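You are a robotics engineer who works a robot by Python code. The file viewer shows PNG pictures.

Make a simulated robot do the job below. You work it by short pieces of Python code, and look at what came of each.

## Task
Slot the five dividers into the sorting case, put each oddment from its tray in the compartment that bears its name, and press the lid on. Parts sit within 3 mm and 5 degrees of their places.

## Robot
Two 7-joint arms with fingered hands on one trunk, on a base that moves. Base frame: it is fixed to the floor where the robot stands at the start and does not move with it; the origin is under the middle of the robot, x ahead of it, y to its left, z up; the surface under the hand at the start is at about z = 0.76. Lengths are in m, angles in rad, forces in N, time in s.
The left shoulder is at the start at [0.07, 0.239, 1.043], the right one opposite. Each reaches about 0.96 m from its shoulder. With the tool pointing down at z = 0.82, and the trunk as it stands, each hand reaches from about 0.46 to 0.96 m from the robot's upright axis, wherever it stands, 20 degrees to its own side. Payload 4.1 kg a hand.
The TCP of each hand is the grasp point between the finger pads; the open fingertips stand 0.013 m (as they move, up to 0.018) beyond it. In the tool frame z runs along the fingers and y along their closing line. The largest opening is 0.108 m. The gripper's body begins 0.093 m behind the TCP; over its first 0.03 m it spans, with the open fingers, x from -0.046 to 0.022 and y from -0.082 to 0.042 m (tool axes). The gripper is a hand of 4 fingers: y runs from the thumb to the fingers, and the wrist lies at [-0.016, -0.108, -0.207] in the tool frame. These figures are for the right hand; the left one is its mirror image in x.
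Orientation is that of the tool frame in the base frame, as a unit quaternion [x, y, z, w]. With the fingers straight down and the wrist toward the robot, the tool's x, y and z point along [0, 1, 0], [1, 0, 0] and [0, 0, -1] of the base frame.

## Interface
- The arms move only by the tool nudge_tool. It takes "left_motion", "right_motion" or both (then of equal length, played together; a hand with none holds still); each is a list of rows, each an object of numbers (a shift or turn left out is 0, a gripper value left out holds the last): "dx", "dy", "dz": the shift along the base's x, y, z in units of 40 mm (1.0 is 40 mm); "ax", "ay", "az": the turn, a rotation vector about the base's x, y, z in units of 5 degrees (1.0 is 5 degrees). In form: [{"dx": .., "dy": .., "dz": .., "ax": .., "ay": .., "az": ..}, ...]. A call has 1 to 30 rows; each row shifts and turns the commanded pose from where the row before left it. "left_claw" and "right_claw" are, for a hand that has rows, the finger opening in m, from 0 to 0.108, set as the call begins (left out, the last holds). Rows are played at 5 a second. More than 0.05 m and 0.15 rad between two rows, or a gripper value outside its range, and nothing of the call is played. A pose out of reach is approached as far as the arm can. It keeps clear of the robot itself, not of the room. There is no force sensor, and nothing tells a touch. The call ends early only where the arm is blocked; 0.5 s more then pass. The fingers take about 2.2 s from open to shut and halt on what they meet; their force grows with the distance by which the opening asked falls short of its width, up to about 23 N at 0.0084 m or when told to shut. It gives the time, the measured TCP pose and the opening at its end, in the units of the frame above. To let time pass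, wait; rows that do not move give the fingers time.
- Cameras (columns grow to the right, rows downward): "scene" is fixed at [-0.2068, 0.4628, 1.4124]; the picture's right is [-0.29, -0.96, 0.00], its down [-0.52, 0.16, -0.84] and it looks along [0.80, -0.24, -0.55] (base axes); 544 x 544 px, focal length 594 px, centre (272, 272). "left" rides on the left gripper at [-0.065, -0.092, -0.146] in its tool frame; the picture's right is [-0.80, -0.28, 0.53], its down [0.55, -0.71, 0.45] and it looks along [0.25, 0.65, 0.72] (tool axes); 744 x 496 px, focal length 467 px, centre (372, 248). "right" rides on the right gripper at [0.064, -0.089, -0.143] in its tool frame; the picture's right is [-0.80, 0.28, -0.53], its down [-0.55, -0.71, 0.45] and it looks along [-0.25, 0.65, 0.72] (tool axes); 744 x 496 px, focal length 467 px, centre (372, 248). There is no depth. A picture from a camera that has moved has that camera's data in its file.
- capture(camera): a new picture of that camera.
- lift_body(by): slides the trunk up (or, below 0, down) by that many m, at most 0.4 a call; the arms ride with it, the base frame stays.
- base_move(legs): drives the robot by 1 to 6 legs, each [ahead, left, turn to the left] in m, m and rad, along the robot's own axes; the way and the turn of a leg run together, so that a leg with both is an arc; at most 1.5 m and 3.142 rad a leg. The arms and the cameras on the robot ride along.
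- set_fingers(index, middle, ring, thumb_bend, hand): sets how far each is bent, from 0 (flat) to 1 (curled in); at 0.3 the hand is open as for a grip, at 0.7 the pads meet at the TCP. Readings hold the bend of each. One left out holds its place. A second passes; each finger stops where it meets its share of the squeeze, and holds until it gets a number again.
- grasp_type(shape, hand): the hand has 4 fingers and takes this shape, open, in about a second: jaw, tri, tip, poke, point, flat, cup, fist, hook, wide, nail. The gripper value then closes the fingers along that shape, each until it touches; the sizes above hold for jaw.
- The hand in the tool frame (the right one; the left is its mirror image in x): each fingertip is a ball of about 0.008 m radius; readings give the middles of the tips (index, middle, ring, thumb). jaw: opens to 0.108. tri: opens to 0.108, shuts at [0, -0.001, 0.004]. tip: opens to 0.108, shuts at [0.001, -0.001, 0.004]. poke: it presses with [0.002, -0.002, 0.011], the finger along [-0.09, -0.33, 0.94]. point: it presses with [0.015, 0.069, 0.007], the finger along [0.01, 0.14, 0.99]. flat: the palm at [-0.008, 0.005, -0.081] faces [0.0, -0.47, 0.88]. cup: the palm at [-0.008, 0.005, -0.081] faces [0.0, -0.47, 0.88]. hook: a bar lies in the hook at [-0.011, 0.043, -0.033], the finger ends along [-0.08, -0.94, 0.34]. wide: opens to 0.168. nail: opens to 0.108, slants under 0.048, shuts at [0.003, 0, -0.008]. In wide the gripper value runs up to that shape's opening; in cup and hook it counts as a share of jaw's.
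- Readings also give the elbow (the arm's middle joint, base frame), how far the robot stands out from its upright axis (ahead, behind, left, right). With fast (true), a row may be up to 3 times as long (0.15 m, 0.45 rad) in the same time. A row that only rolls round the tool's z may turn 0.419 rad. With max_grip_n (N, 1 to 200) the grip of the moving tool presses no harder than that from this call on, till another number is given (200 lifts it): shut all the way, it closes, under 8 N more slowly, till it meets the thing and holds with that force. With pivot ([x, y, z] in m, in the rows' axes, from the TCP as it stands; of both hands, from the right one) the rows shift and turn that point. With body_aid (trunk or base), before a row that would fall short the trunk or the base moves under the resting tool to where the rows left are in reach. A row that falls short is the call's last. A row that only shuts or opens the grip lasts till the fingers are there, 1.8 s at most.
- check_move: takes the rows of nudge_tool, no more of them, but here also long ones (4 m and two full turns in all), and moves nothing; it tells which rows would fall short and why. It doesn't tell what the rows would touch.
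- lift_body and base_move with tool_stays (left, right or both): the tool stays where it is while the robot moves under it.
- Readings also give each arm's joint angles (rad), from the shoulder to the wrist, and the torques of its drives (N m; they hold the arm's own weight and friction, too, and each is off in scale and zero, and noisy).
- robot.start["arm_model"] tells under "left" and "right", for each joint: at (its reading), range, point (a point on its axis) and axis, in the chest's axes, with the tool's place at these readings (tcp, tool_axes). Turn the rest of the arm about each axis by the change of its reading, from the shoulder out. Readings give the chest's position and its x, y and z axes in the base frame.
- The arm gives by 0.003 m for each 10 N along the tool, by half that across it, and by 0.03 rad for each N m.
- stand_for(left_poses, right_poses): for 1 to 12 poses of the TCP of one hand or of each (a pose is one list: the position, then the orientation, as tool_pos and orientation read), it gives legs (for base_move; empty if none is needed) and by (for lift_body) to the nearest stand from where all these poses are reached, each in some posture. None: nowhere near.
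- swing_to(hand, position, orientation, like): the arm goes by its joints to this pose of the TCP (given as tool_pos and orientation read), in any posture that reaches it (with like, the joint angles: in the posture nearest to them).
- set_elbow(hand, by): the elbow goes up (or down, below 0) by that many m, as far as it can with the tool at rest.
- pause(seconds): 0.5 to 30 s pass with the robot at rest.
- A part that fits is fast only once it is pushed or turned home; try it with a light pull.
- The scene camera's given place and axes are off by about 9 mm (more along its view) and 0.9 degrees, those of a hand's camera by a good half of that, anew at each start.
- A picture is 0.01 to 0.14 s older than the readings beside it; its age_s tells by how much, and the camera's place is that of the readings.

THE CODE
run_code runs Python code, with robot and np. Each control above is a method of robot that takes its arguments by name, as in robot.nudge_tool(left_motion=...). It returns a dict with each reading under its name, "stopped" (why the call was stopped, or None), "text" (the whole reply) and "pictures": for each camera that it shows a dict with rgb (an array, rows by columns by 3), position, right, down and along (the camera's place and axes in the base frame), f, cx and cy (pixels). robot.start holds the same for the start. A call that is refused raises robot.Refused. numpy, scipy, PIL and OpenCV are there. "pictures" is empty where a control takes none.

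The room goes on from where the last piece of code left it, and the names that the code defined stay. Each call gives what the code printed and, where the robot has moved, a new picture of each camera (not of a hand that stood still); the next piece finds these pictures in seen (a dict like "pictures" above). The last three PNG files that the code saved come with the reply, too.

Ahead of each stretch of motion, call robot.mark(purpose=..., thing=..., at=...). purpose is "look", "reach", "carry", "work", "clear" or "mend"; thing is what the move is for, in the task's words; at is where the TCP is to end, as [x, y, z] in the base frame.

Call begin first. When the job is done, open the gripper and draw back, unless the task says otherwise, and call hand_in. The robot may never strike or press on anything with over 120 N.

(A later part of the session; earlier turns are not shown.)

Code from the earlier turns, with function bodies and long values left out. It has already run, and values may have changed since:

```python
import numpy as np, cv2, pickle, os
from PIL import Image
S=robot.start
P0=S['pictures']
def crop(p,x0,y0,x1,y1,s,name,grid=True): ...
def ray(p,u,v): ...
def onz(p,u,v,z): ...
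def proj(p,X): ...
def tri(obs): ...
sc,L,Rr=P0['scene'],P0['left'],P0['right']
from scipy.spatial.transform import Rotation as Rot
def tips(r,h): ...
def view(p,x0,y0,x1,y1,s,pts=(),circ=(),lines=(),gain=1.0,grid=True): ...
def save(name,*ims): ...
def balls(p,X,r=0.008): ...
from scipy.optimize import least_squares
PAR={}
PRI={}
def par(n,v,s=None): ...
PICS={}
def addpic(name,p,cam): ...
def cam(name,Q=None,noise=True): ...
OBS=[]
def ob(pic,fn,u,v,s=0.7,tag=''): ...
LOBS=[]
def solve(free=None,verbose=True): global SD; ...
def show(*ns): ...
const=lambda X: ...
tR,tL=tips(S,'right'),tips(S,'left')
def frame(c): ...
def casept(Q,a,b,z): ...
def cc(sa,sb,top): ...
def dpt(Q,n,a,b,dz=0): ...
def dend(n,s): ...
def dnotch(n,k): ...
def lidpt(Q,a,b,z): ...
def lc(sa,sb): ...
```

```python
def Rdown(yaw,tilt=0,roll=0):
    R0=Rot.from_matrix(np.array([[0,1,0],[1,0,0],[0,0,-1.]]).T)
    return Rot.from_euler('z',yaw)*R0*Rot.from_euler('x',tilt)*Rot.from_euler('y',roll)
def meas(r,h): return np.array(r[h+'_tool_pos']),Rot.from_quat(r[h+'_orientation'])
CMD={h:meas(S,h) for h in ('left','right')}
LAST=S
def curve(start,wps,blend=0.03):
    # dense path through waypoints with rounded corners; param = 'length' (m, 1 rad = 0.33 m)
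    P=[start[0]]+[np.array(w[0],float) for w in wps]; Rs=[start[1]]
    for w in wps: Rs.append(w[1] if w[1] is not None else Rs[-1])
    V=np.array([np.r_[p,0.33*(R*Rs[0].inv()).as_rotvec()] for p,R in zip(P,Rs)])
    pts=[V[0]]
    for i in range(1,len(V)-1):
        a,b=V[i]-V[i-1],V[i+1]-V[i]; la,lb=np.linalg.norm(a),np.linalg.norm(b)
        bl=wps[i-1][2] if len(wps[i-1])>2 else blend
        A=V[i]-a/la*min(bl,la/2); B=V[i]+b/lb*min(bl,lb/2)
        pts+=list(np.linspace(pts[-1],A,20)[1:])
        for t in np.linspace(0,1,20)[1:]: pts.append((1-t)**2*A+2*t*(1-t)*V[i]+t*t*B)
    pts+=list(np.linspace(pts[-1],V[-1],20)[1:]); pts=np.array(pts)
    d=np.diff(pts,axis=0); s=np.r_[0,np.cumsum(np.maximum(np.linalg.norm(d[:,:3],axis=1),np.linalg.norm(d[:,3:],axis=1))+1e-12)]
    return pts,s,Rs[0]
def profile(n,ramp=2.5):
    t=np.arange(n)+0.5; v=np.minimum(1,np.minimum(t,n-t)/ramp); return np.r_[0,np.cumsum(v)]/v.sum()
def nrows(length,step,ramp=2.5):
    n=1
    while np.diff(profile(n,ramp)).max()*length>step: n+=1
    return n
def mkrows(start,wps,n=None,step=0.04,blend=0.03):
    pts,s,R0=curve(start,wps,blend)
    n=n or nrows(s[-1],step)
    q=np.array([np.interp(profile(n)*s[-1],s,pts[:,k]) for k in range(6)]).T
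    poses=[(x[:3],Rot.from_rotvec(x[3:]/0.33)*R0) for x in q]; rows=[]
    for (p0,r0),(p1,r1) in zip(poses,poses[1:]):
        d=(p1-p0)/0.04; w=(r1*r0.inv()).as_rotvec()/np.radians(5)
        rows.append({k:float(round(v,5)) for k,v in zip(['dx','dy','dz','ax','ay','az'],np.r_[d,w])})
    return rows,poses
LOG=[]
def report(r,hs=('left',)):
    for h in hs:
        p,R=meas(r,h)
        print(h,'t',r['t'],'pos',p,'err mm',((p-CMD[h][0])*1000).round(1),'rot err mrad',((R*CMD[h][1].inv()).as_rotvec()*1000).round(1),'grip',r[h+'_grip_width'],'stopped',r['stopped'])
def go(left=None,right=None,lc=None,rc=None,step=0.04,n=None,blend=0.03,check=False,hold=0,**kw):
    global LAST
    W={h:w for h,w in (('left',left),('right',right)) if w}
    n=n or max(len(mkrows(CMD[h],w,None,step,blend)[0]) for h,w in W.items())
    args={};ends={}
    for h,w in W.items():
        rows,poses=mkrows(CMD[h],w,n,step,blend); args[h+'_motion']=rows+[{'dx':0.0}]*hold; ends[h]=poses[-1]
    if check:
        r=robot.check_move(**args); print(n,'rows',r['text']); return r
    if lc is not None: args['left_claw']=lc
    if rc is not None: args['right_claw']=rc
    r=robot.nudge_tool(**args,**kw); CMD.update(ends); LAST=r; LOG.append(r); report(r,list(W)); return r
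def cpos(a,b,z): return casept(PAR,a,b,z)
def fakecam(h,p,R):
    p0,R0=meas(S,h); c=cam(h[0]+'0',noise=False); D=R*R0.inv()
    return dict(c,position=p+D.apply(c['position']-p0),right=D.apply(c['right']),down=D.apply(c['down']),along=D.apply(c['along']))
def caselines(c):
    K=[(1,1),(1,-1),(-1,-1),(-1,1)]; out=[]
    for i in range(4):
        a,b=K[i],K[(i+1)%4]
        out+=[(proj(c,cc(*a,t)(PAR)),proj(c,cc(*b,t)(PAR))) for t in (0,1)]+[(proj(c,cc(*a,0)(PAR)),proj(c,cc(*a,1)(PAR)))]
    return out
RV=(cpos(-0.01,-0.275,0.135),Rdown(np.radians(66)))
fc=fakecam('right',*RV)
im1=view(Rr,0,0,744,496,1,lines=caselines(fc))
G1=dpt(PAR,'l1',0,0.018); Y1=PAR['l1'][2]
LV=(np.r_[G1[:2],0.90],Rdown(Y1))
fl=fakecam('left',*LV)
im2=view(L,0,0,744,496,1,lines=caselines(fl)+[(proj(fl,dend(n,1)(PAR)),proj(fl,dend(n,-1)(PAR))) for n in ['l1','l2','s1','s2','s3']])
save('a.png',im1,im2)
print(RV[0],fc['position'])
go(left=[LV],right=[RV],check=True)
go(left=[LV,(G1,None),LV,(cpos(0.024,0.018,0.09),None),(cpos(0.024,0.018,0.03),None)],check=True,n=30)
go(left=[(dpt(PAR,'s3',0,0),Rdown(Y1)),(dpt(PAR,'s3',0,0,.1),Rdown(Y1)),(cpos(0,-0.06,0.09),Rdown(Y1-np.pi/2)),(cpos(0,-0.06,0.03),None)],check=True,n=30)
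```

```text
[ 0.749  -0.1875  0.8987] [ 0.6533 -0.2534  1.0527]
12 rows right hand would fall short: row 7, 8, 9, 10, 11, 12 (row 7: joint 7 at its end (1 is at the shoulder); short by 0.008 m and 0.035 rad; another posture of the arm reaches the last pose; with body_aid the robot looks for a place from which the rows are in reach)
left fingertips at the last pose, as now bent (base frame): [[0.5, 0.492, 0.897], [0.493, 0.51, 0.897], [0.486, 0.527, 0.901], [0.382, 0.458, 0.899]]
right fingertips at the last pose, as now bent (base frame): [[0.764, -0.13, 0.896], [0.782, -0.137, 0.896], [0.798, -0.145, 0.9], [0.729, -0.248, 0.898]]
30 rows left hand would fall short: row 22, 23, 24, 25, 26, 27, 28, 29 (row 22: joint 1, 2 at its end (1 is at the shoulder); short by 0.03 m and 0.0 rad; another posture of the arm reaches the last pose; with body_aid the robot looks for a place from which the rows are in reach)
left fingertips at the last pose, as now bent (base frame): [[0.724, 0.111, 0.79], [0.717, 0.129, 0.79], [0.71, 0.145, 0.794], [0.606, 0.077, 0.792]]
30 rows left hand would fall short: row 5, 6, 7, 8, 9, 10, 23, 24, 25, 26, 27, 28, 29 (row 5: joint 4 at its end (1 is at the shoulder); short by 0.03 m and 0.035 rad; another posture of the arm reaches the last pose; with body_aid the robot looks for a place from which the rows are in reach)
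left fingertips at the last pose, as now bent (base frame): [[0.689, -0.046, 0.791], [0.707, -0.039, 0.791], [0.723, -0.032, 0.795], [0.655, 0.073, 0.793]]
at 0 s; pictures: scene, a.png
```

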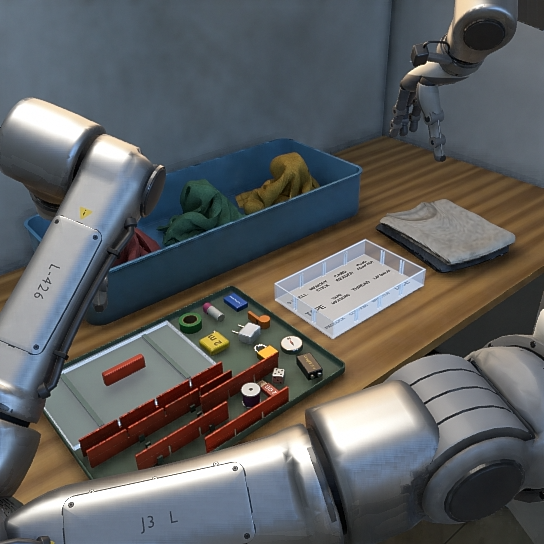

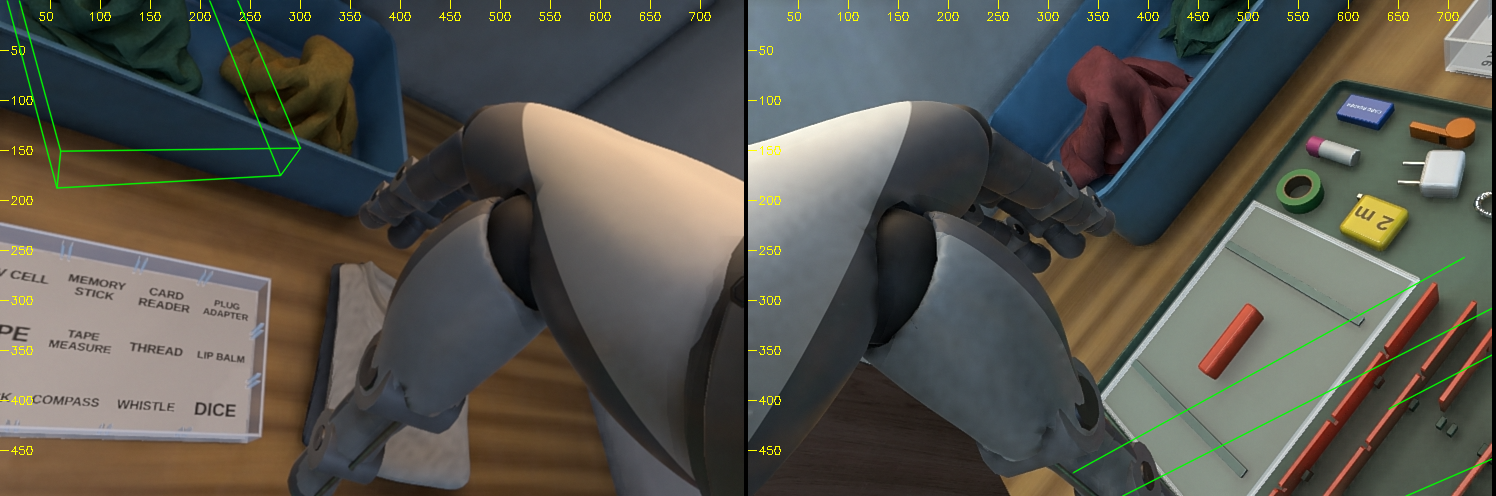

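```python
AM=S['arm_model']
def rotm(a,t):
    K=np.array([[0,-a[2],a[1]],[a[2],0,-a[0]],[-a[1],a[0],0]]); return np.eye(3)+np.sin(t)*K+(1-np.cos(t))*K@K
AMN={h:dict(at=np.array(m['at']),rng=np.array(m['range']),pt=np.array(m['point']),ax=np.array(m['axis'])/np.linalg.norm(m['axis'],axis=1)[:,None],tcp=np.array(m['tcp']),R=Rot.from_matrix(np.array(m['tool_axes']).T).as_matrix()) for h,m in AM.items()}
CH0=np.array(S['chest position']); CHR=np.array(S['chest axes']).T
def fk(h,q,ch=CH0,chR=CHR):
    m=AMN[h]; R=chR.copy(); t=np.array(ch,float); P=[];A=[]
    for i in range(7):
        P.append(R@m['pt'][i]+t);A.append(R@m['ax'][i])
        Ri=rotm(m['ax'][i],q[i]-m['at'][i]); t=t+R@(m['pt'][i]-Ri@m['pt'][i]); R=R@Ri
    p=R@m['tcp']+t; P=np.array(P);A=np.array(A)
    J=np.vstack([np.cross(A,p-P).T,A.T])
    return p,R@m['R'],J,P
def ik(h,p,R,q0,ch=CH0,chR=CHR,it=60,center=0.0):
    m=AMN[h]; q=np.array(q0,float); Rm=R.as_matrix(); mid=m['rng'].mean(1); half=(m['rng'][:,1]-m['rng'][:,0])/2
    for k in range(it):
        pp,RR,J,P=fk(h,q,ch,chR)
        e=np.r_[p-pp,0.3*Rot.from_matrix(Rm@RR.T).as_rotvec()]; J=J.copy(); J[3:]*=0.3
        Ji=J.T@np.linalg.inv(J@J.T+1e-4*np.eye(6)); dq=Ji@e
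        if center and k<it-8: dq+=(np.eye(7)-Ji@J)@(-center*((q-mid)/half)**5)
        dq*=min(1,0.3/max(np.abs(dq).max(),1e-9))
        q=np.clip(q+dq,m['rng'][:,0],m['rng'][:,1])
        if not center and np.linalg.norm(e)<1e-4: break
    return q,np.linalg.norm(e),min((q-m['rng'][:,0]).min(),(m['rng'][:,1]-q).min())
print(fk('left',S['left_joint angles'])[0],fk('left',S['left_joint angles'])[3][3])
keys={'l1':(G1,Y1),'s2':(dpt(PAR,'s2',0,0),Y1),'s3':(dpt(PAR,'s3',0,0),Y1),'caseL':(cpos(0.024,0.018,0.03),Y1),'caseS1':(cpos(0,-0.06,0.03),Y1-np.pi/2),'caseS3':(cpos(0,0.06,0.03),Y1-np.pi/2),'farR':(cpos(0.05,-0.09,0.03),Y1),'farR2':(cpos(0.05,-0.09,0.03),Y1-np.pi/2),'odd':(np.array([0.45,0.25,0.78]),Y1-np.pi/2),'odd2':(np.array([0.65,0.3,0.78]),Y1-np.pi/2),'odd3':(np.array([0.65,0.3,0.78]),Y1+.6)}
for dz in (0,0.1,0.2,0.3):
    print('dz',dz)
    for k,(p,y) in keys.items():
        q,e,mg=ik('left',p,Rdown(y),S['left_joint angles'],CH0+[0,0,dz],center=0.5,it=80)
        print('  ',k,q.round(2),round(e,4),round(mg,2),fk('left',q,CH0+[0,0,dz])[3][3].round(2))
```

```text
[0.4534 0.495  1.0184] [0.0968 0.622  1.0141]
dz 0
   l1 [-0.44  1.57  0.11  2.46  0.69 -1.17  1.4 ] 0.0 0.05 [0.04 0.62 1.05]
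   s2 [-0.6   1.48  0.21  2.51  0.58 -1.32  1.46] 0.0933 0.0 [0.   0.62 1.02]
   s3 [-0.06  1.61 -0.4   2.51  0.5  -1.55  1.79] 0.1969 0.0 [0.09 0.62 1.04]
   caseL [ 1.47  0.77 -1.58  1.95  0.88 -1.5   2.01] 0.0 0.5 [0.45 0.38 1.07]
   caseS1 [ 1.19  0.7  -1.08  1.71  1.35 -1.01  0.03] 0.0 0.81 [0.43 0.39 0.98]
   caseS3 [ 1.05  0.98 -1.    1.95  1.42 -1.   -0.04] 0.0 0.57 [0.37 0.49 0.98]
   farR [ 1.52  0.49 -1.56  1.56  0.95 -1.45  1.9 ] 0.0 0.56 [0.47 0.28 1.06]
   farR2 [ 1.23  0.58 -1.02  1.43  1.42 -1.05 -0.16] 0.0 0.96 [0.45 0.34 0.98]
   odd [ 0.38  1.34 -0.47  2.46  1.43 -1.02 -0.1 ] 0.0 0.06 [0.18 0.6  0.97]
   odd2 [ 0.84  1.12 -0.71  1.74  1.68 -1.13 -0.53] 0.0 0.78 [0.31 0.54 0.97]
   odd3 [ 1.39  1.07 -1.6   1.99  0.99 -1.62  2.3 ] 0.0 0.39 [0.38 0.48 1.08]
dz 0.1
   l1 [-0.24  1.5  -0.38  2.34  0.38 -1.06  1.52] 0.0 0.17 [0.06 0.62 1.1 ]
   s2 [-0.31  1.61 -0.52  2.51  0.16 -1.11  1.77] 0.0041 0.0 [0.05 0.62 1.14]
   s3 [-0.09  1.14 -0.63  2.51  0.11 -1.63  1.51] 0.0724 0.0 [0.07 0.58 0.97]
   caseL [ 1.17  0.66 -1.47  1.83  0.62 -1.53  1.93] 0.0 0.47 [0.43 0.38 1.05]
   caseS1 [ 1.02  0.6  -1.07  1.61  1.21 -0.95 -0.06] 0.0 0.9 [0.42 0.38 1.01]
   caseS3 [ 0.87  0.87 -0.99  1.86  1.27 -0.95 -0.12] 0.0 0.66 [0.36 0.47 1.01]
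   farR [ 1.25  0.38 -1.43  1.42  0.67 -1.47  1.81] 0.0 0.54 [0.46 0.27 1.05]
   farR2 [ 1.09  0.48 -1.01  1.33  1.31 -0.98 -0.26] 0.0 0.88 [0.43 0.33 1.01]
   odd [ 0.27  1.21 -0.62  2.35  1.2  -0.94 -0.19] 0.0 0.17 [0.17 0.59 1.01]
   odd2 [ 0.7   1.   -0.71  1.64  1.56 -1.07 -0.63] 0.0 0.87 [0.3  0.52 1.01]
   odd3 [ 1.08  0.95 -1.44  1.87  0.75 -1.64  2.26] 0.0 0.37 [0.38 0.48 1.07]
dz 0.2
   l1 [-0.26  1.08 -0.35  2.15  0.21 -1.09  1.23] 0.0 0.36 [0.02 0.57 1.06]
   s2 [-0.38  1.08 -0.43  2.31  0.04 -1.15  1.36] 0.0 0.2 [-0.01  0.57  1.06]
   s3 [-0.27  0.78 -0.54  2.38 -0.12 -1.44  1.22] 0.0 0.13 [-0.    0.5   0.97]
   caseL [ 0.78  0.45 -1.15  1.59  0.24 -1.52  1.63] 0.0 0.48 [0.36 0.34 1.01]
   caseS1 [ 0.88  0.48 -1.05  1.43  1.12 -0.88 -0.21] 0.0 0.89 [0.39 0.35 1.04]
   caseS3 [ 0.72  0.73 -0.97  1.69  1.16 -0.9  -0.27] 0.0 0.82 [0.33 0.45 1.04]
   farR [ 0.97  0.2  -1.2   1.16  0.33 -1.39  1.63] 0.0 0.61 [0.41 0.23 1.04]
   farR2 [ 0.98  0.36 -0.99  1.12  1.26 -0.89 -0.43] 0.0 0.76 [0.42 0.29 1.06]
   odd [ 0.19  1.05 -0.71  2.17  1.07 -0.87 -0.33] 0.0 0.35 [0.15 0.56 1.05]
   odd2 [ 0.6   0.85 -0.68  1.46  1.47 -1.03 -0.79] 0.0 0.98 [0.29 0.49 1.05]
   odd3 [ 0.57  0.59 -0.84  1.58  0.19 -1.71  1.81] 0.0 0.3 [0.3  0.41 0.98]
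dz 0.3
   l1 [-0.26  0.72 -0.26  1.89  0.09 -0.97  0.94] 0.0 0.62 [0.   0.48 1.05]
   s2 [-0.4   0.69 -0.32  2.04 -0.07 -1.    1.04] 0.0 0.48 [-0.05  0.47  1.06]
   s3 [-0.32  0.66 -0.57  2.09 -0.25 -1.17  1.22] 0.0 0.42 [-0.02  0.46  1.04]
   caseL [ 0.57  0.24 -0.95  1.27 -0.04 -1.3   1.46] 0.0 0.64 [0.3  0.28 1.04]
   caseS1 [ 0.8   0.34 -1.03  1.15  1.14 -0.76 -0.44] 0.0 0.74 [0.37 0.3  1.1 ]
   caseS3 [ 0.62  0.58 -0.93  1.44  1.13 -0.82 -0.48] 0.0 0.98 [0.32 0.4  1.09]
   farR [ 0.89  0.05 -1.22  0.78  0.22 -1.12  1.63] 0.0 0.45 [0.38 0.18 1.1 ]
   farR2 [ 0.96  0.15 -0.93  0.67  1.37 -0.78 -0.8 ] 0.0 0.55 [0.41 0.22 1.14]
   odd [ 0.13  0.89 -0.74  1.93  1.04 -0.8  -0.53] 0.0 0.59 [0.14 0.52 1.09]
   odd2 [ 0.56  0.65 -0.61  1.17  1.41 -1.   -1.03] 0.0 1.0 [0.3  0.44 1.1 ]
   odd3 [ 0.39  0.2  -0.4   1.2  -0.31 -1.41  1.5 ] 0.0 0.6 [0.25 0.29 1.01]
at 0 s; pictures: none, as the robot has not moved
```

```python
def path_ik(h,q0,poses,ch,center=0.15):
    q=np.array(q0);worst=9;emax=0
    for p,R in poses:
        q,e,mg=ik(h,p,R,q,ch,center=center,it=14); worst=min(worst,mg); emax=max(emax,e)
    return q,worst,emax
DZ=0.27
qR=np.array(S['right_joint angles']); qL=np.array(S['left_joint angles'])
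for dz in np.linspace(0,DZ,10):
    qR,e,mg=ik('right',*CMD['right'],qR,CH0+[0,0,dz]); qL,e2,mg2=ik('left',*CMD['left'],qL,CH0+[0,0,dz])
print(qR,e,mg,qL,e2,mg2)
c0=cam('r0',noise=False); p0,R0=meas(S,'right'); camT=R0.inv().apply(c0['position']-p0)
ims=[]
for (a,b,z),yaw,tilt,roll in [((-0.2,-0.22,0.27),42,22,0),((-0.2,-0.22,0.29),38,15,0),((-0.22,-0.22,0.27),35,20,-10),((-0.22,-0.2,0.28),25,15,-15)]:
    R=Rdown(np.radians(yaw),-np.radians(tilt),np.radians(roll)); p=cpos(a,b,z)-R.apply(camT)
    fc=fakecam('right',p,R)
    rows,poses=mkrows(CMD['right'],[(p,R)])
    q,w,e=path_ik('right',qR,poses,CH0+[0,0,DZ])
    e1,e2=frame(PAR['case']); f=p+R.apply([0,0.07,0])-cpos(0,0,0)
    print(p,R.apply([0,0,1]),q.round(2),round(w,2),round(e,4),'finger',f@e1,f@e2,f[2])
    ims.append(view(Rr,0,0,500,496,1,lines=caselines(fc),grid=False))
save('a.png',*ims)
```

```text
[ 1.3485  0.661  -1.1668  1.7806 -2.2832  1.4977 -1.7755] 2.6882901451300864e-06 0.5094365974837458 [-0.241   1.0186  0.2185  2.2932  0.8526 -1.2958  0.4525] 3.751365404699422e-06 0.2200910228550006
[ 0.7043 -0.1562  0.928 ] [ 0.2784  0.2507 -0.9272] [ 1.27  0.95 -1.72  1.42 -2.33 -0.03 -2.35] 0.39 0.0 finger 0.022551329666266825 -0.20762256105969207 0.19054447048110967
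[ 0.6968 -0.1755  0.9306] [ 0.204   0.1593 -0.9659] [ 1.4   0.96 -1.88  1.45 -2.22  0.04 -2.31] 0.51 0.0 finger 0.011972404288505474 -0.22608768180144526 0.18499468369407923
[ 0.6996 -0.2088  0.935 ] [ 0.3755  0.051  -0.9254] [ 1.03  1.06 -1.33  1.63 -2.63  0.39 -2.31] 0.18 0.0 finger 0.0006057203950641188 -0.26161531067480065 0.19518851325841524
[ 0.6859 -0.2348  0.9408] [ 0.336  -0.1289 -0.933 ] [ 1.15  1.07 -1.46  1.76 -2.75  0.72 -2.04] 0.11 0.0 finger -0.018955798353952343 -0.2915786553354428 0.19520580577936253
at 0 s; pictures: none, as the robot has not moved
```

View /workdir/runs/start0/a.png

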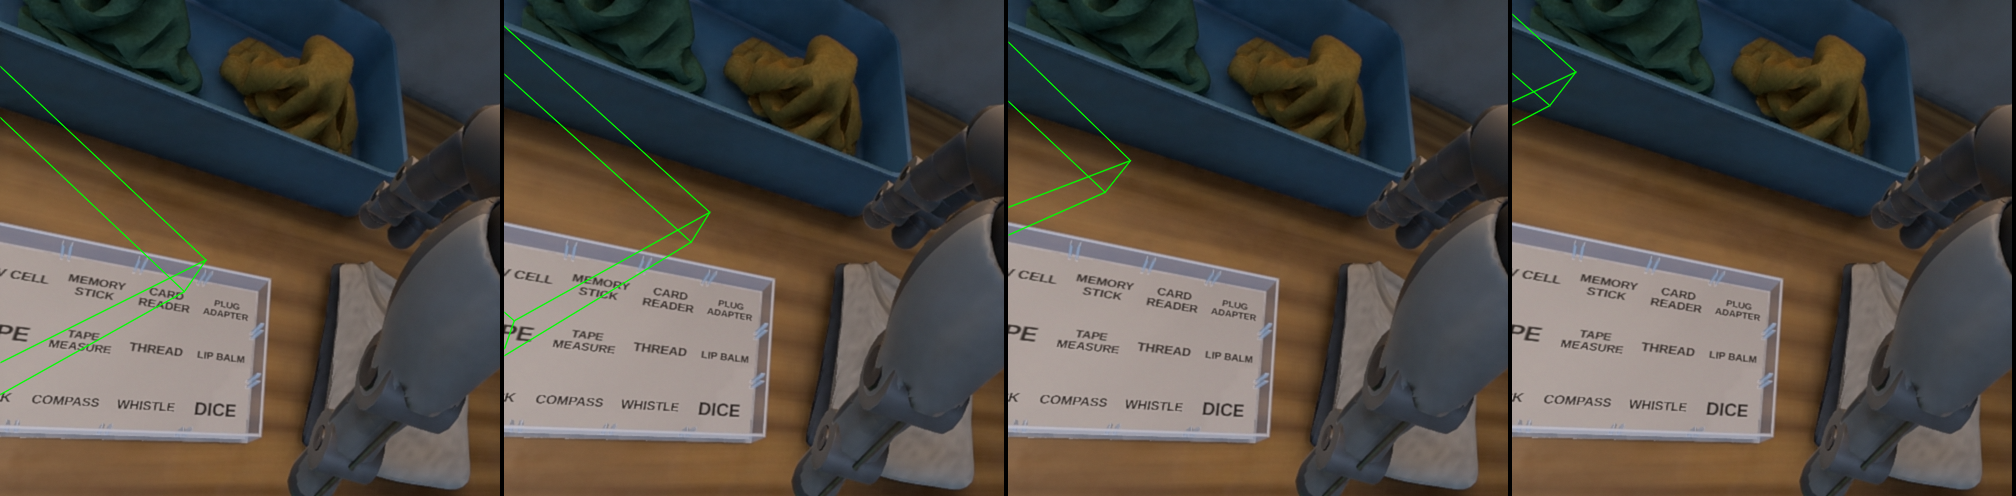

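```python
from scipy.optimize import minimize
from matplotlib.path import Path as _P if False else None
```

```text
Traceback (most recent call last):
  File "code8", line 3
    from matplotlib.path import Path as _P if False else None
                                           ^^
SyntaxError: invalid syntax
at 0 s; pictures: none, as the robot has not moved
```

```python
from scipy.optimize import minimize
freeR=np.array([[5,5],[520,5],[480,90],[350,190],[345,260],[340,370],[280,470],[280,490],[5,490]],np.float32)
corn=np.array([cc(a,b,t)(PAR) for a in(1,-1) for b in(1,-1) for t in (0,1)]+[cpos(a,b,0.085) for a in(.024,-.024) for b in(.12,-.12)])
e1,e2=frame(PAR['case']); C0=cpos(0,0,0)
rng=AMN['right']['rng']
def cost(q,des):
    p,R,J,P=fk('right',q,CH0+[0,0,DZ]); R=Rot.from_matrix(R); fc=fakecam('right',p,R)
    uv=proj(fc,corn); c=sum(min(0,cv2.pointPolygonTest(freeR,(float(u),float(v)),True)-8)**2 for u,v in uv)*0.01
    c+=2000*np.sum((fc['position']-des)**2)
    c+=100*np.sum(np.minimum(0,np.minimum(q-rng[:,0],rng[:,1]-q)-0.25)**2)+0.5*np.sum((q-qR)**2)
    for t in ([0,0.075,0],[0.025,0.06,-0.05],[0,-0.07,0]):
        f=p+R.apply(t)-C0; c+=2e4*max(0,f@e2+0.2)**2+2e4*max(0,0.13-f[2])**2
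    return c
ims=[];cands=[]
for des in [(-0.2,-0.22,0.27),(-0.2,-0.28,0.25),(-0.24,-0.2,0.3)]:
    o=minimize(cost,[1.27,0.95,-1.72,1.42,-2.33,-0.03,-2.35],args=(cpos(*des),),method='Powell',options=dict(maxfev=6000))
    p,R,J,P=fk('right',o.x,CH0+[0,0,DZ]); R=Rot.from_matrix(R); fc=fakecam('right',p,R); f=fc['position']-C0
    rows,poses=mkrows(CMD['right'],[(p,R)]); q,w,e=path_ik('right',qR,poses,CH0+[0,0,DZ])
    print(round(o.fun,1),o.x.round(2),p,'z',R.apply([0,0,1]),'y',R.apply([0,1,0]),'cam',f@e1,f@e2,f[2],q.round(2),w,e)
    cands.append((p,R)); ims.append(view(Rr,0,0,500,496,1,lines=caselines(fc),grid=False))
save('a.png',*ims)
```

```text
7.5 [ 1.51  0.89 -2.2   1.48 -2.63 -0.31 -1.15] [ 0.5958 -0.1689  0.8981] z [-0.2952  0.5092 -0.8084] y [ 0.9125  0.401  -0.0806] cam -0.22908640866406366 -0.2399203541346358 0.3022071424933217 [ 0.53  0.83 -0.69  1.37 -1.49  0.85 -3.  ] 0.0 0.05965940510797175
5.3 [ 1.52  0.83 -2.24  1.23 -2.41 -0.6  -2.21] [ 0.6764 -0.1847  0.9174] z [ 0.1481  0.3127 -0.9382] y [0.4097 0.8441 0.346 ] cam -0.2255163056914071 -0.2948198701541919 0.2640881350557862 [ 1.5   0.84 -2.2   1.24 -2.46 -0.58 -2.18] 0.367112986657673 1.8184853871161045e-13
5.1 [ 1.57  0.87 -2.32  1.5  -2.41 -0.32 -1.35] [ 0.5845 -0.1741  0.8995] z [-0.288   0.4725 -0.833 ] y [ 0.9088  0.4091 -0.0821] cam -0.24090469601538209 -0.23396202889243173 0.3053877558890332 [ 0.56  0.9  -0.78  1.43 -1.48  0.78 -3.  ] 0.0 0.04906892866918946
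at 0 s; pictures: a.png
```

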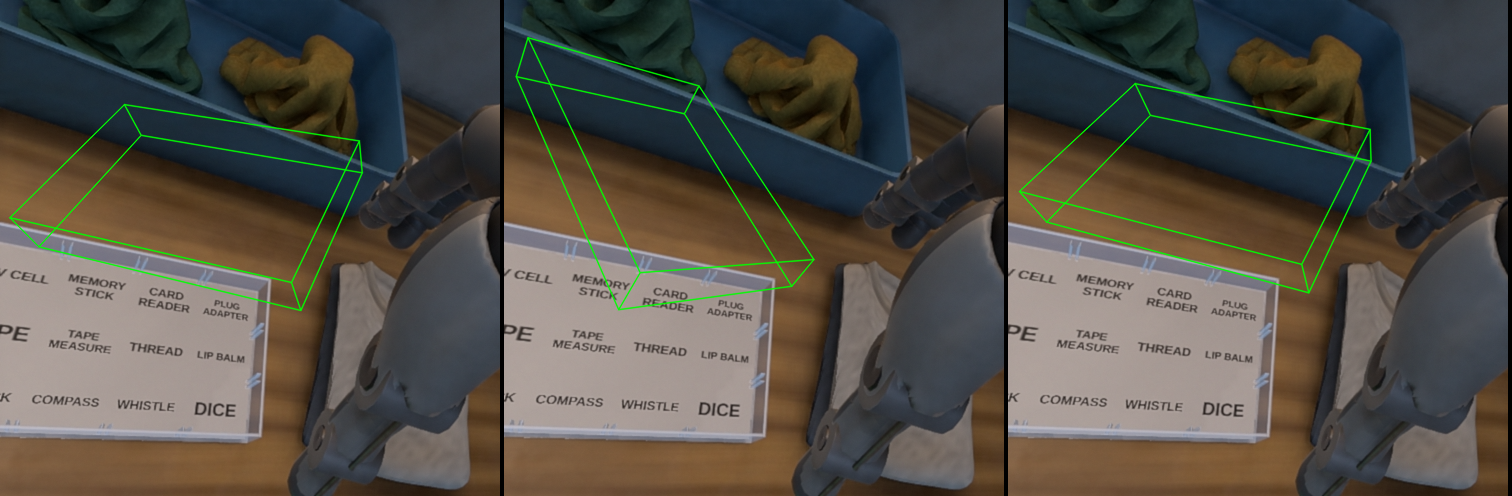

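```python
RV=cands[1]
robot.mark(purpose='reach',thing='first long divider',at=[float(v) for v in G1])
r=robot.lift_body(by=0.27,tool_stays='both'); print(r['text']); LAST=r
r=robot.grasp_type(shape='tri',hand='left'); print(r['text']); LAST=r
CMD={h:meas(r,h) for h in ('left','right')}
go(left=[LV],right=[RV],check=True)
```

```text
t: 4.5
left_tool_pos: [0.4566, 0.4971, 1.0148]
left_orientation: [0.707, 0.707, -0.003, -0.001]
left_grip_width: 0.1079
left_shape: jaw
left_bend: [0.3, 0.3, 0.3, 0.3]
left_fingertips: [[-0.0088, 0.0607, 0.0043], [0.0107, 0.062, 0.0043], [0.0276, 0.0622, -0.0003], [0.007, -0.0611, 0.002]]
left_joint angles: [-0.25, 1.019, 0.23, 2.304, 0.857, -1.299, 0.454]
left_joint torques: [3.69, 25.51, 12.46, 6.41, -0.49, 0.61, 0.54]
left_elbow: [0.0229, 0.5675, 1.1204]
right_tool_pos: [0.6082, -0.0126, 1.0668]
right_orientation: [0.707, 0.708, -0.002, -0.001]
right_grip_width: 0.1078
right_shape: jaw
right_bend: [0.3, 0.3, 0.3, 0.3]
right_fingertips: [[0.0096, 0.061, 0.0039], [-0.0102, 0.0619, 0.0042], [-0.0277, 0.0617, 0.0005], [-0.0071, -0.0603, 0.002]]
right_joint angles: [1.347, 0.668, -1.162, 1.798, -2.281, 1.506, -1.77]
right_joint torques: [25.66, 6.3, 10.63, 0.55, 0.18, -0.24, 0.12]
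right_elbow: [0.4518, -0.362, 1.297]
trunk travel left (down, up): [-0.82, 0.12]
robot x, y, heading: [0.002, -0.0015, 0.002]
stands out: [0.69, 0.289, 0.653, 0.421]
chest position: [0.005, 0.002, 1.3118]
chest axes: [[1.0, 0.0, -0.0031], [0.0, 1.0, -0.0015], [0.0031, 0.0015, 1.0]]
t: 5.4
left_tool_pos: [0.4564, 0.4971, 1.0147]
left_orientation: [0.707, 0.707, -0.002, 0.0]
left_grip_width: 0.1058
left_shape: tri
left_bend: [0.3, 0.3, 0.92, 0.31]
left_fingertips: [[-0.0097, 0.0607, 0.0032], [0.0107, 0.062, 0.0043], [0.0264, -0.0079, -0.0538], [0.007, -0.0611, 0.002]]
left_joint angles: [-0.25, 1.019, 0.232, 2.306, 0.857, -1.3, 0.456]
left_joint torques: [3.76, 25.31, 12.25, 5.86, -0.53, 0.62, 0.48]
left_elbow: [0.0255, 0.567, 1.1192]
right_tool_pos: [0.6083, -0.0135, 1.0676]
right_orientation: [0.707, 0.708, -0.001, 0.0]
right_grip_width: 0.1078
right_shape: jaw
right_bend: [0.3, 0.3, 0.3, 0.3]
right_fingertips: [[0.0096, 0.061, 0.0039], [-0.0102, 0.0619, 0.0042], [-0.0277, 0.0617, 0.0005], [-0.0071, -0.0603, 0.002]]
right_joint angles: [1.349, 0.668, -1.161, 1.798, -2.281, 1.508, -1.77]
right_joint torques: [25.35, 5.97, 10.35, 0.21, 0.09, -0.29, 0.11]
right_elbow: [0.4518, -0.362, 1.297]
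trunk travel left (down, up): [-0.82, 0.12]
robot x, y, heading: [0.002, -0.0015, 0.002]
stands out: [0.69, 0.289, 0.653, 0.421]
chest position: [0.0051, 0.0021, 1.3117]
chest axes: [[1.0, 0.0, -0.0032], [0.0, 1.0, -0.0016], [0.0032, 0.0016, 1.0]]
13 rows every row is in reach
left fingertips at the last pose, as now bent (base frame): [[0.5, 0.491, 0.899], [0.493, 0.509, 0.899], [0.422, 0.497, 0.957], [0.381, 0.458, 0.901]]
right fingertips at the last pose, as now bent (base frame): [[0.693, -0.128, 0.936], [0.71, -0.136, 0.936], [0.726, -0.145, 0.94], [0.657, -0.239, 0.895]]
at 5 s; pictures: scene
```

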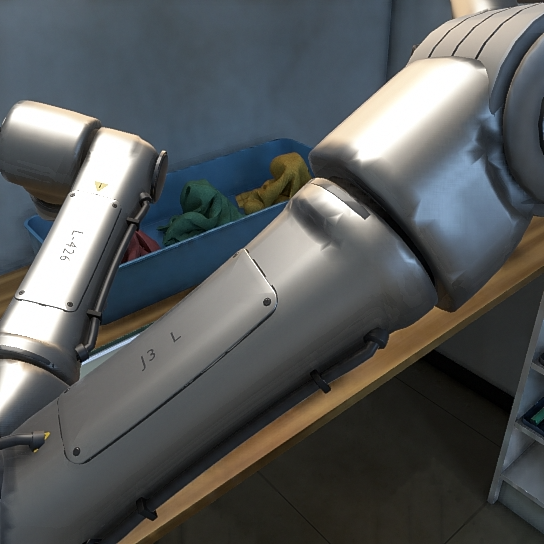

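```python
r=go(left=[LV],right=[RV],lc=0.016,hold=1)
print(r['text'])
print(r['pictures'].keys())
```

```text
left t 9.7 pos [0.4397 0.4742 0.9034] err mm [-0.7 -2.8  3.4] rot err mrad [0.5 4.4 0.6] grip 0.0152 stopped None
right t 9.7 pos [ 0.6759 -0.1829  0.9208] err mm [-0.5  1.8  3.4] rot err mrad [1.2 1.2 0.5] grip 0.1078 stopped None
t: 9.7
left_tool_pos: [0.4397, 0.4742, 0.9034]
left_orientation: [0.548, 0.836, -0.001, -0.002]
left_grip_width: 0.0152
left_shape: tri
left_bend: [0.63, 0.64, 0.95, 0.64]
left_fingertips: [[-0.0092, 0.0159, 0.0051], [0.0097, 0.0159, 0.0035], [0.0275, -0.0078, -0.0603], [0.0001, -0.017, 0.0028]]
left_joint angles: [-0.258, 0.705, -0.021, 2.232, 0.262, -1.351, 0.766]
left_joint torques: [1.76, 20.09, 9.68, 9.52, -0.6, 0.47, 0.56]
left_elbow: [0.0056, 0.485, 1.0259]
right_tool_pos: [0.6759, -0.1829, 0.9208]
right_orientation: [0.22, 0.959, 0.172, 0.037]
right_grip_width: 0.1078
right_shape: jaw
right_bend: [0.3, 0.3, 0.3, 0.3]
right_fingertips: [[0.0096, 0.061, 0.0039], [-0.0102, 0.0619, 0.0042], [-0.0277, 0.0617, 0.0005], [-0.0071, -0.0603, 0.002]]
right_joint angles: [1.55, 0.812, -2.314, 1.237, -2.304, -0.63, -2.271]
right_joint torques: [27.24, 6.95, 5.88, -3.75, 0.77, -0.82, 0.08]
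right_elbow: [0.4369, -0.4036, 1.3558]
left joints allow a turn about the tool's z of: [4.363, -3.84]
right joints allow a turn about the tool's z of: [0.524, -1.396]
trunk travel left (down, up): [-0.82, 0.12]
robot x, y, heading: [0.002, -0.0015, 0.002]
stands out: [0.737, 0.289, 0.567, 0.479]
chest position: [0.0036, 0.0011, 1.3132]
chest axes: [[1.0, 0.0, -0.0033], [0.0, 1.0, -0.0005], [0.0033, 0.0005, 1.0]]
dict_keys([])
at 10 s; pictures: scene, right, left
```

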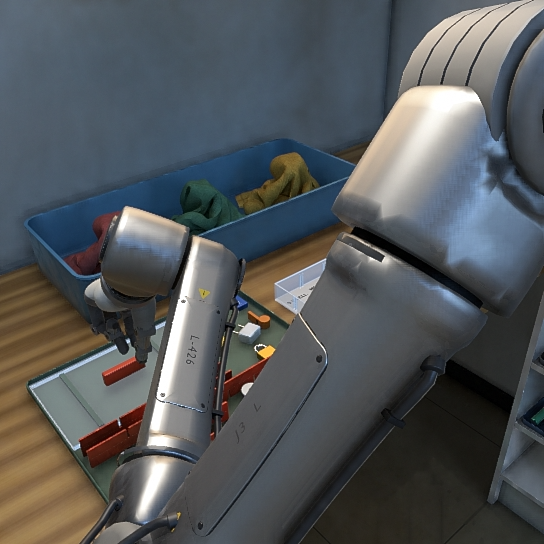

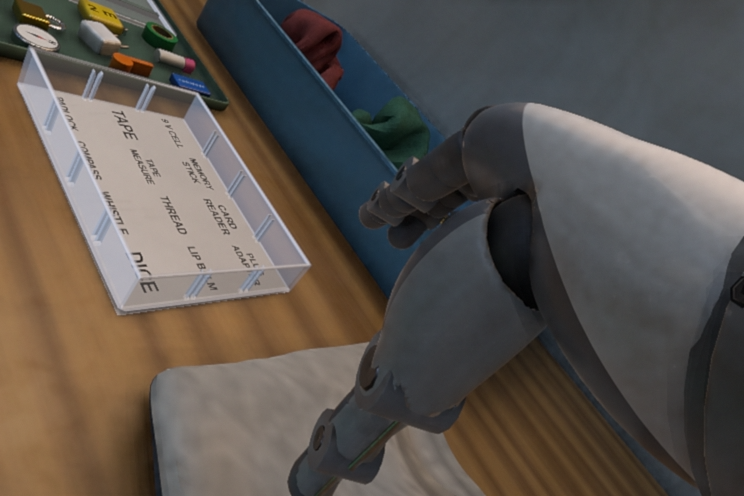

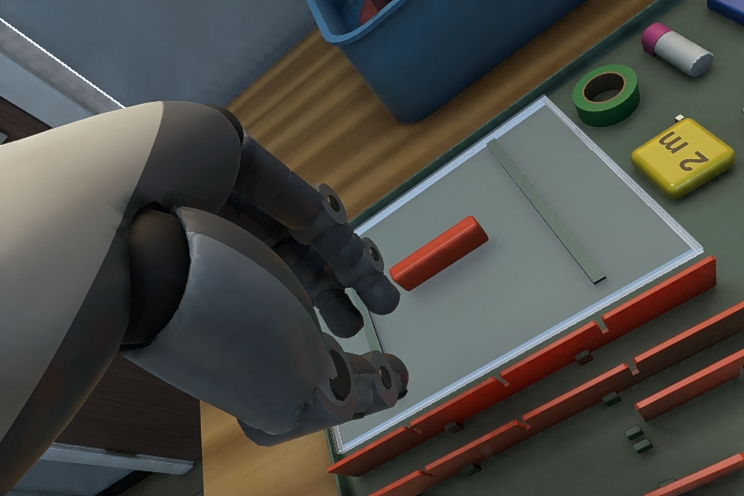

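```python
print({k:(v['position'],v['age_s']) for k,v in seen.items()})
RD={'l0':S,'r0':S}
def grab(n,cams=('left',)):
    for c in cams:
        addpic(c[0]+str(n),dict(seen[c]),c); RD[c[0]+str(n)]=LAST
grab(1,('left','right','scene'))
def divlines(c,names=('l1','l2','s1','s2','s3')):
    out=[]
    for n in names:
        Ln=PAR['ddim'][0 if n[0]=='l' else 1]/2; t=PAR['ddim'][2]/2
        K=[(t,Ln),(t,-Ln),(-t,-Ln),(-t,Ln)]
        for i in range(4): out.append((proj(c,dpt(PAR,n,*K[i])),proj(c,dpt(PAR,n,*K[(i+1)%4]))))
    return out
c=cam('l1')
save('a.png',view(c,320,230,744,496,4,lines=divlines(c),circ=balls(c,tips(LAST,'left')),gain=1.3))
c=cam('r1')
save('b.png',view(c,0,30,320,330,4,lines=caselines(c),gain=1.2))
```

```text
{'scene': (array([-0.2068,  0.4628,  1.4124]), 0.053), 'right': (array([ 0.5599, -0.2775,  1.0231]), 0.022), 'left': (array([0.3815, 0.3769, 1.0497]), 0.053)}
at 10 s; pictures: a.png, b.png
```

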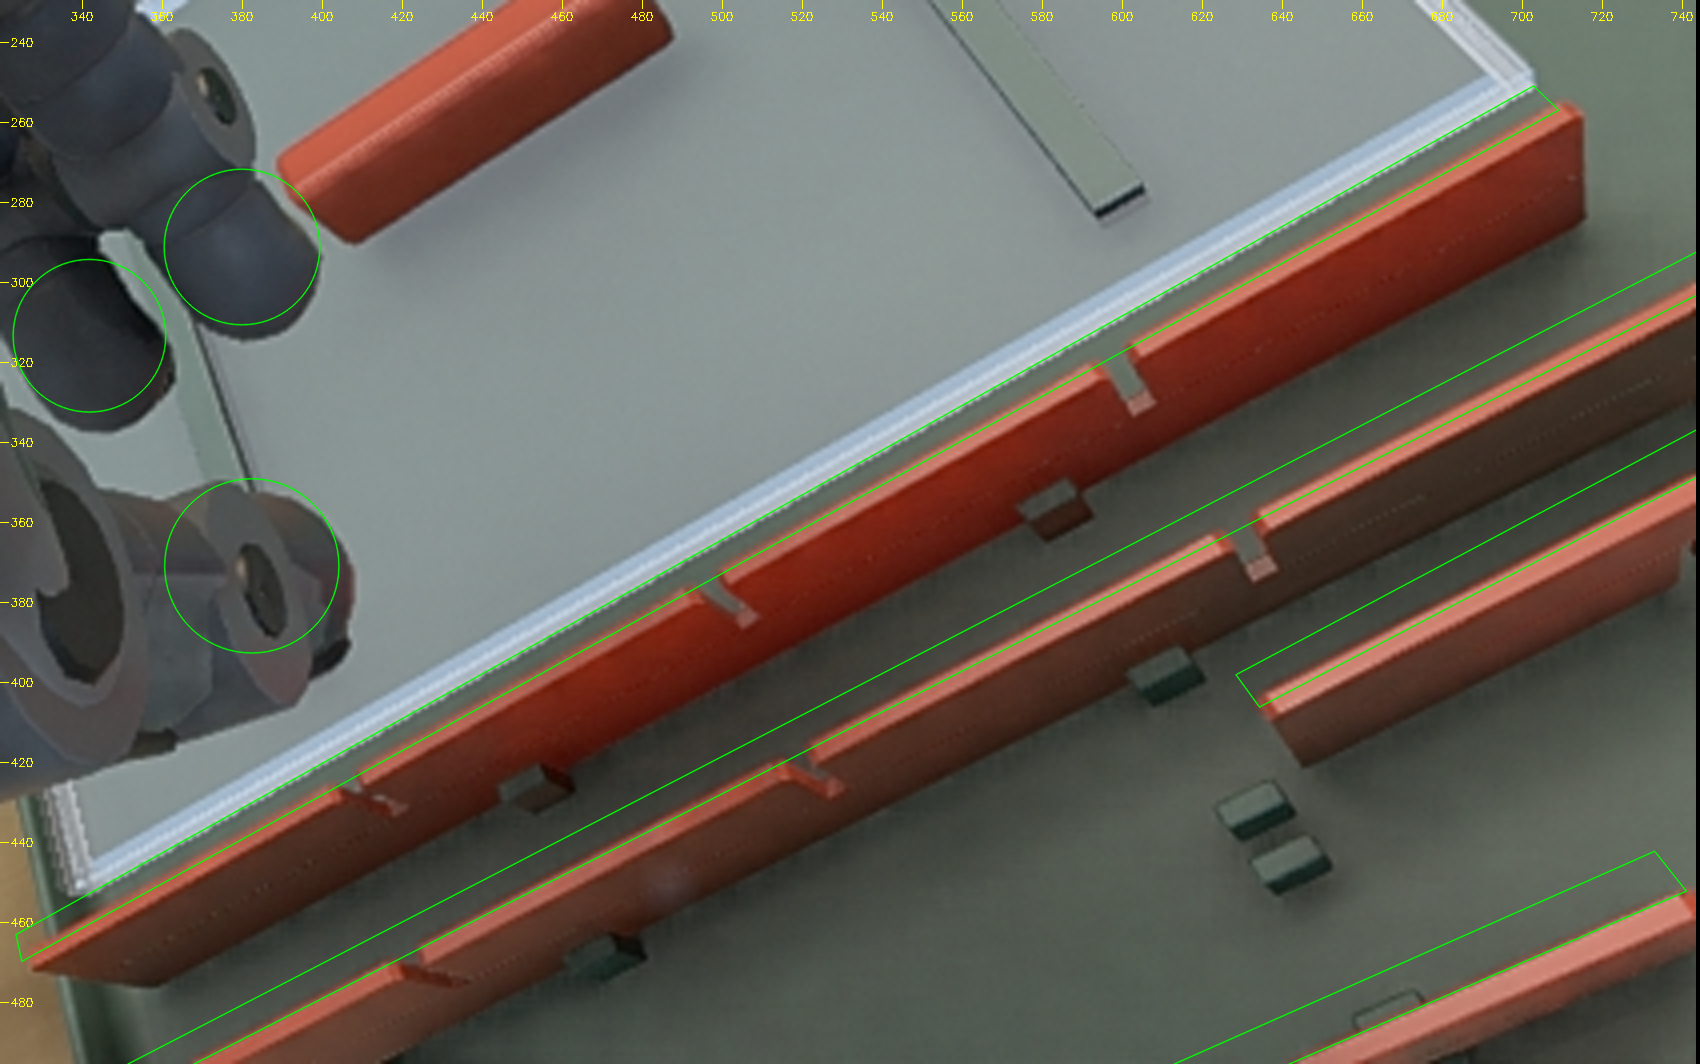

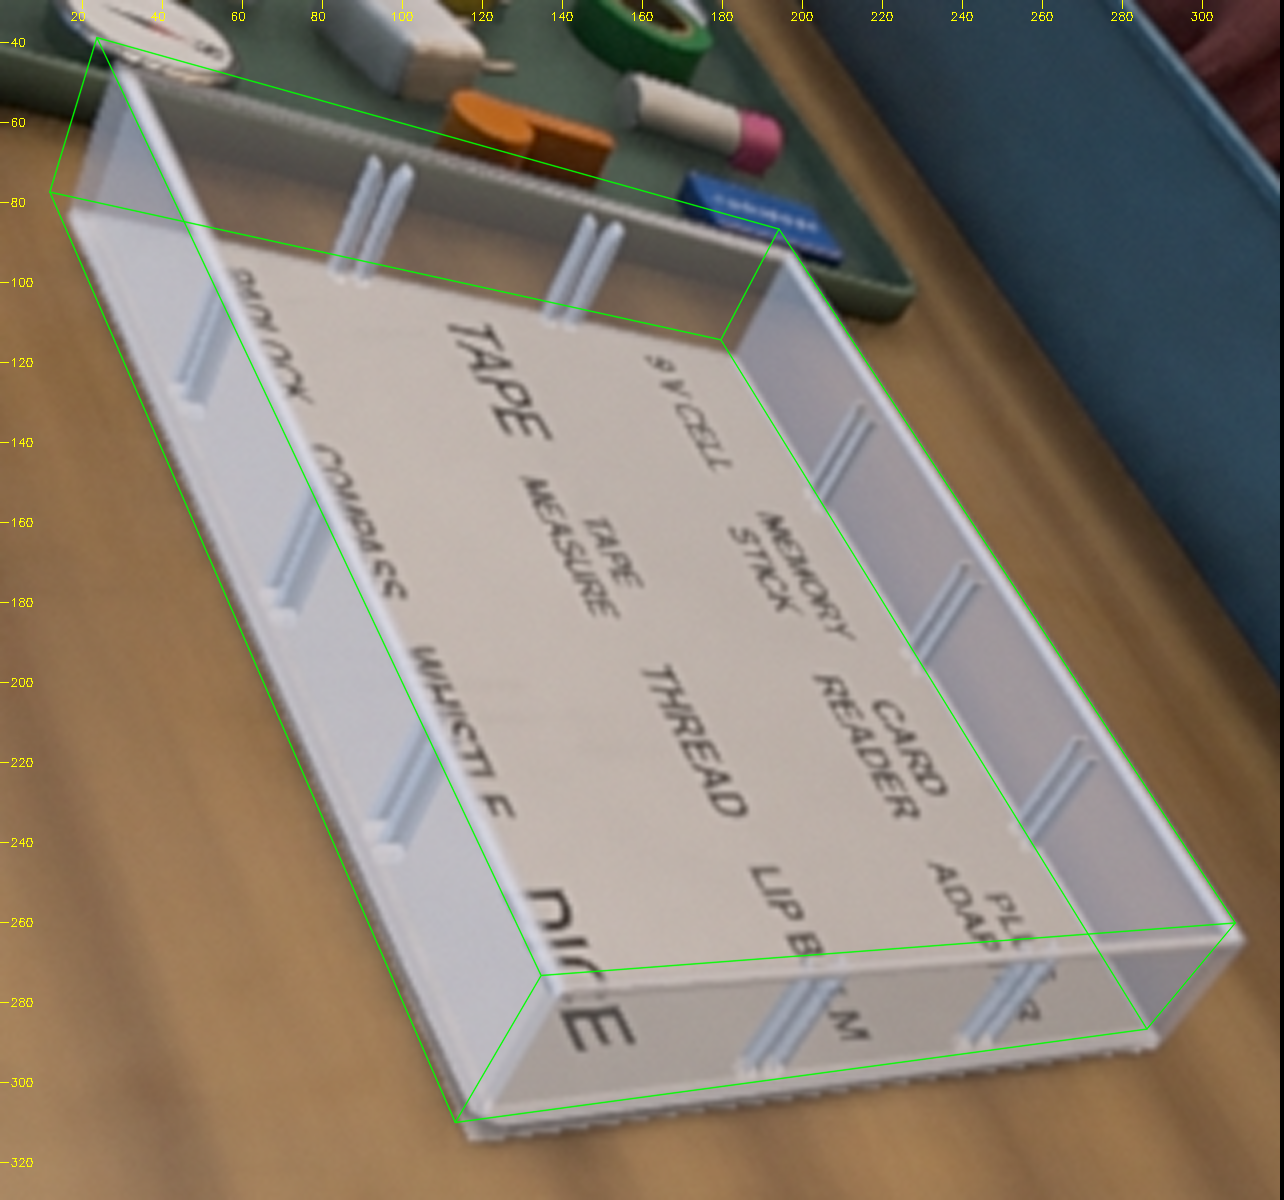

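```python
PAR['ddim'][2]=0.0024; PRI['ddim'][0][2]=0.0024; PRI['ddim'][1][2]=0.0005
for k in PICS:
    if 'n_'+k in PRI: PRI['n_'+k][1][:]=np.r_[[.0005]*3,[.0018]*3]
for f,u,v,s in [(cc(-1,1,1),28.7,45.3,.7),(cc(1,1,1),198,92.3,.7),(cc(1,-1,1),310.5,264.7,.7),(cc(-1,-1,1),137,279,1.),(cc(-1,-1,0),116.3,313.5,1.5),(cc(1,-1,0),289,291.5,1.5),(cc(-1,1,0),16,85,1.5)]: ob('r1',f,u,v,s,'case')
ob('l1',dend('l1',-1),712.5,256.3);ob('l1',dend('l1',1),328,470.7);ob('l1',dend('s1',1),636,405.5)
for n,k,u,v in [('l1',-1,598,319.5),('l1',0,496.5,376.3),('l1',1,407,426),('l2',-1,629.5,362),('l2',0,519.5,418.3),('l2',1,421,468.5)]: ob('l1',dnotch(n,k),u,v,0.8,'notch')
ob('l1',lc(-1,-1),703,249,1.0,'lid');ob('l1',lc(-1,1),337,453,1.5,'lid');ob('l1',lc(1,-1),545,95,1.0,'lid')
def fp(name,obs,s=0.7):
    if name not in PAR: par(name,tri([(cam(p),u,v) for p,u,v in obs])[0])
    for p,u,v in obs: ob(p,(lambda Q:Q[name]),u,v,s,name)
fp('blk1',[('l0',693,421.3),('l1',632.5,430)]);fp('blk2',[('l0',704,428.7),('l1',641.5,443.5)])
fp('st1',[('l0',611,326),('l1',594,284)]);fp('hook',[('l0',611,195),('l1',679.5,117),('s0',213.7,330.7)],1.0)
tL=tips(LAST,'left')
def tipob(pic,i,u,v,s=1.5):
    X=tips(RD[pic],PICS[pic]['cam'])[i]; nm=pic+'_'
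    if nm not in PICS: PICS[nm]=PICS[pic]   # same picture without reading noise
    ob(nm,const(X),u,v,s,'tip')
tipob('l1',0,381,296.5);tipob('l1',1,344.5,319)
for i,o in enumerate(OBS):
    if o[5]=='tip' and o[0] in('l0','r0'):
        PICS[o[0]+'_']=PICS[o[0]]; OBS[i]=(o[0]+'_',)+o[1:]
solve()
show('scene','left','right','z0','case','cdim','ddim','dtop','notch','l1','l2','s1','s2','s3','lid','ldim','blk1','st1')
c=cam('s1'); save('a.png',view(c,70,270,190,390,8,circ=balls(c,tL),gain=1.5))
c=cam('l1'); save('b.png',view(c,520,0,744,220,5,gain=1.2))
```

```text
cost 25.019907378301514 249
scene [ 0.0042 -0.0098  0.0013 -0.001  -0.0238  0.0172] +- [0.0042 0.0038 0.0028 0.004  0.0043 0.0023]
left [ 0.001   0.0014  0.0044 -0.0075 -0.0017 -0.0031] +- [0.001  0.001  0.0015 0.0045 0.0041 0.0031]
right [ 0.0073  0.0059 -0.0125 -0.0073  0.0054 -0.0055] +- [0.0014 0.0013 0.0026 0.0041 0.0045 0.0034]
z0 [0.7607] +- [0.0012]
case [0.6531 0.069  0.4034] +- [0.0011 0.0009 0.0041]
cdim [0.245  0.1557 0.0379] +- [0.001  0.0009 0.0007]
ddim [0.2369 0.1482 0.0024] +- [0.0013 0.0013 0.0005]
dtop [0.0364] +- [0.0019]
notch [0.0597] +- [0.0004]
l1 [0.4495 0.4606 0.4149] +- [0.0012 0.001  0.0039]
l2 [0.4272 0.4508 0.4067] +- [0.0011 0.001  0.0042]
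s1 [0.4623 0.3298 0.436 ] +- [0.0015 0.0009 0.0132]
s2 [0.3821 0.4304 0.4109] +- [0.0015 0.0012 0.014 ]
s3 [0.3833 0.3377 0.4134] +- [0.0015 0.0012 0.0137]
lid [0.5392 0.4992 0.4097] +- [0.002  0.0013 0.0045]
ldim [0.2499 0.1628 0.0107] +- [0.0021 0.0015 0.0028]
blk1 [0.424  0.4026 0.7741] +- [0.0012 0.001  0.0041]
st1 [0.5057 0.4079 0.7688] +- [0.0019 0.0009 0.0041]
at 10 s; pictures: a.png, b.png
```

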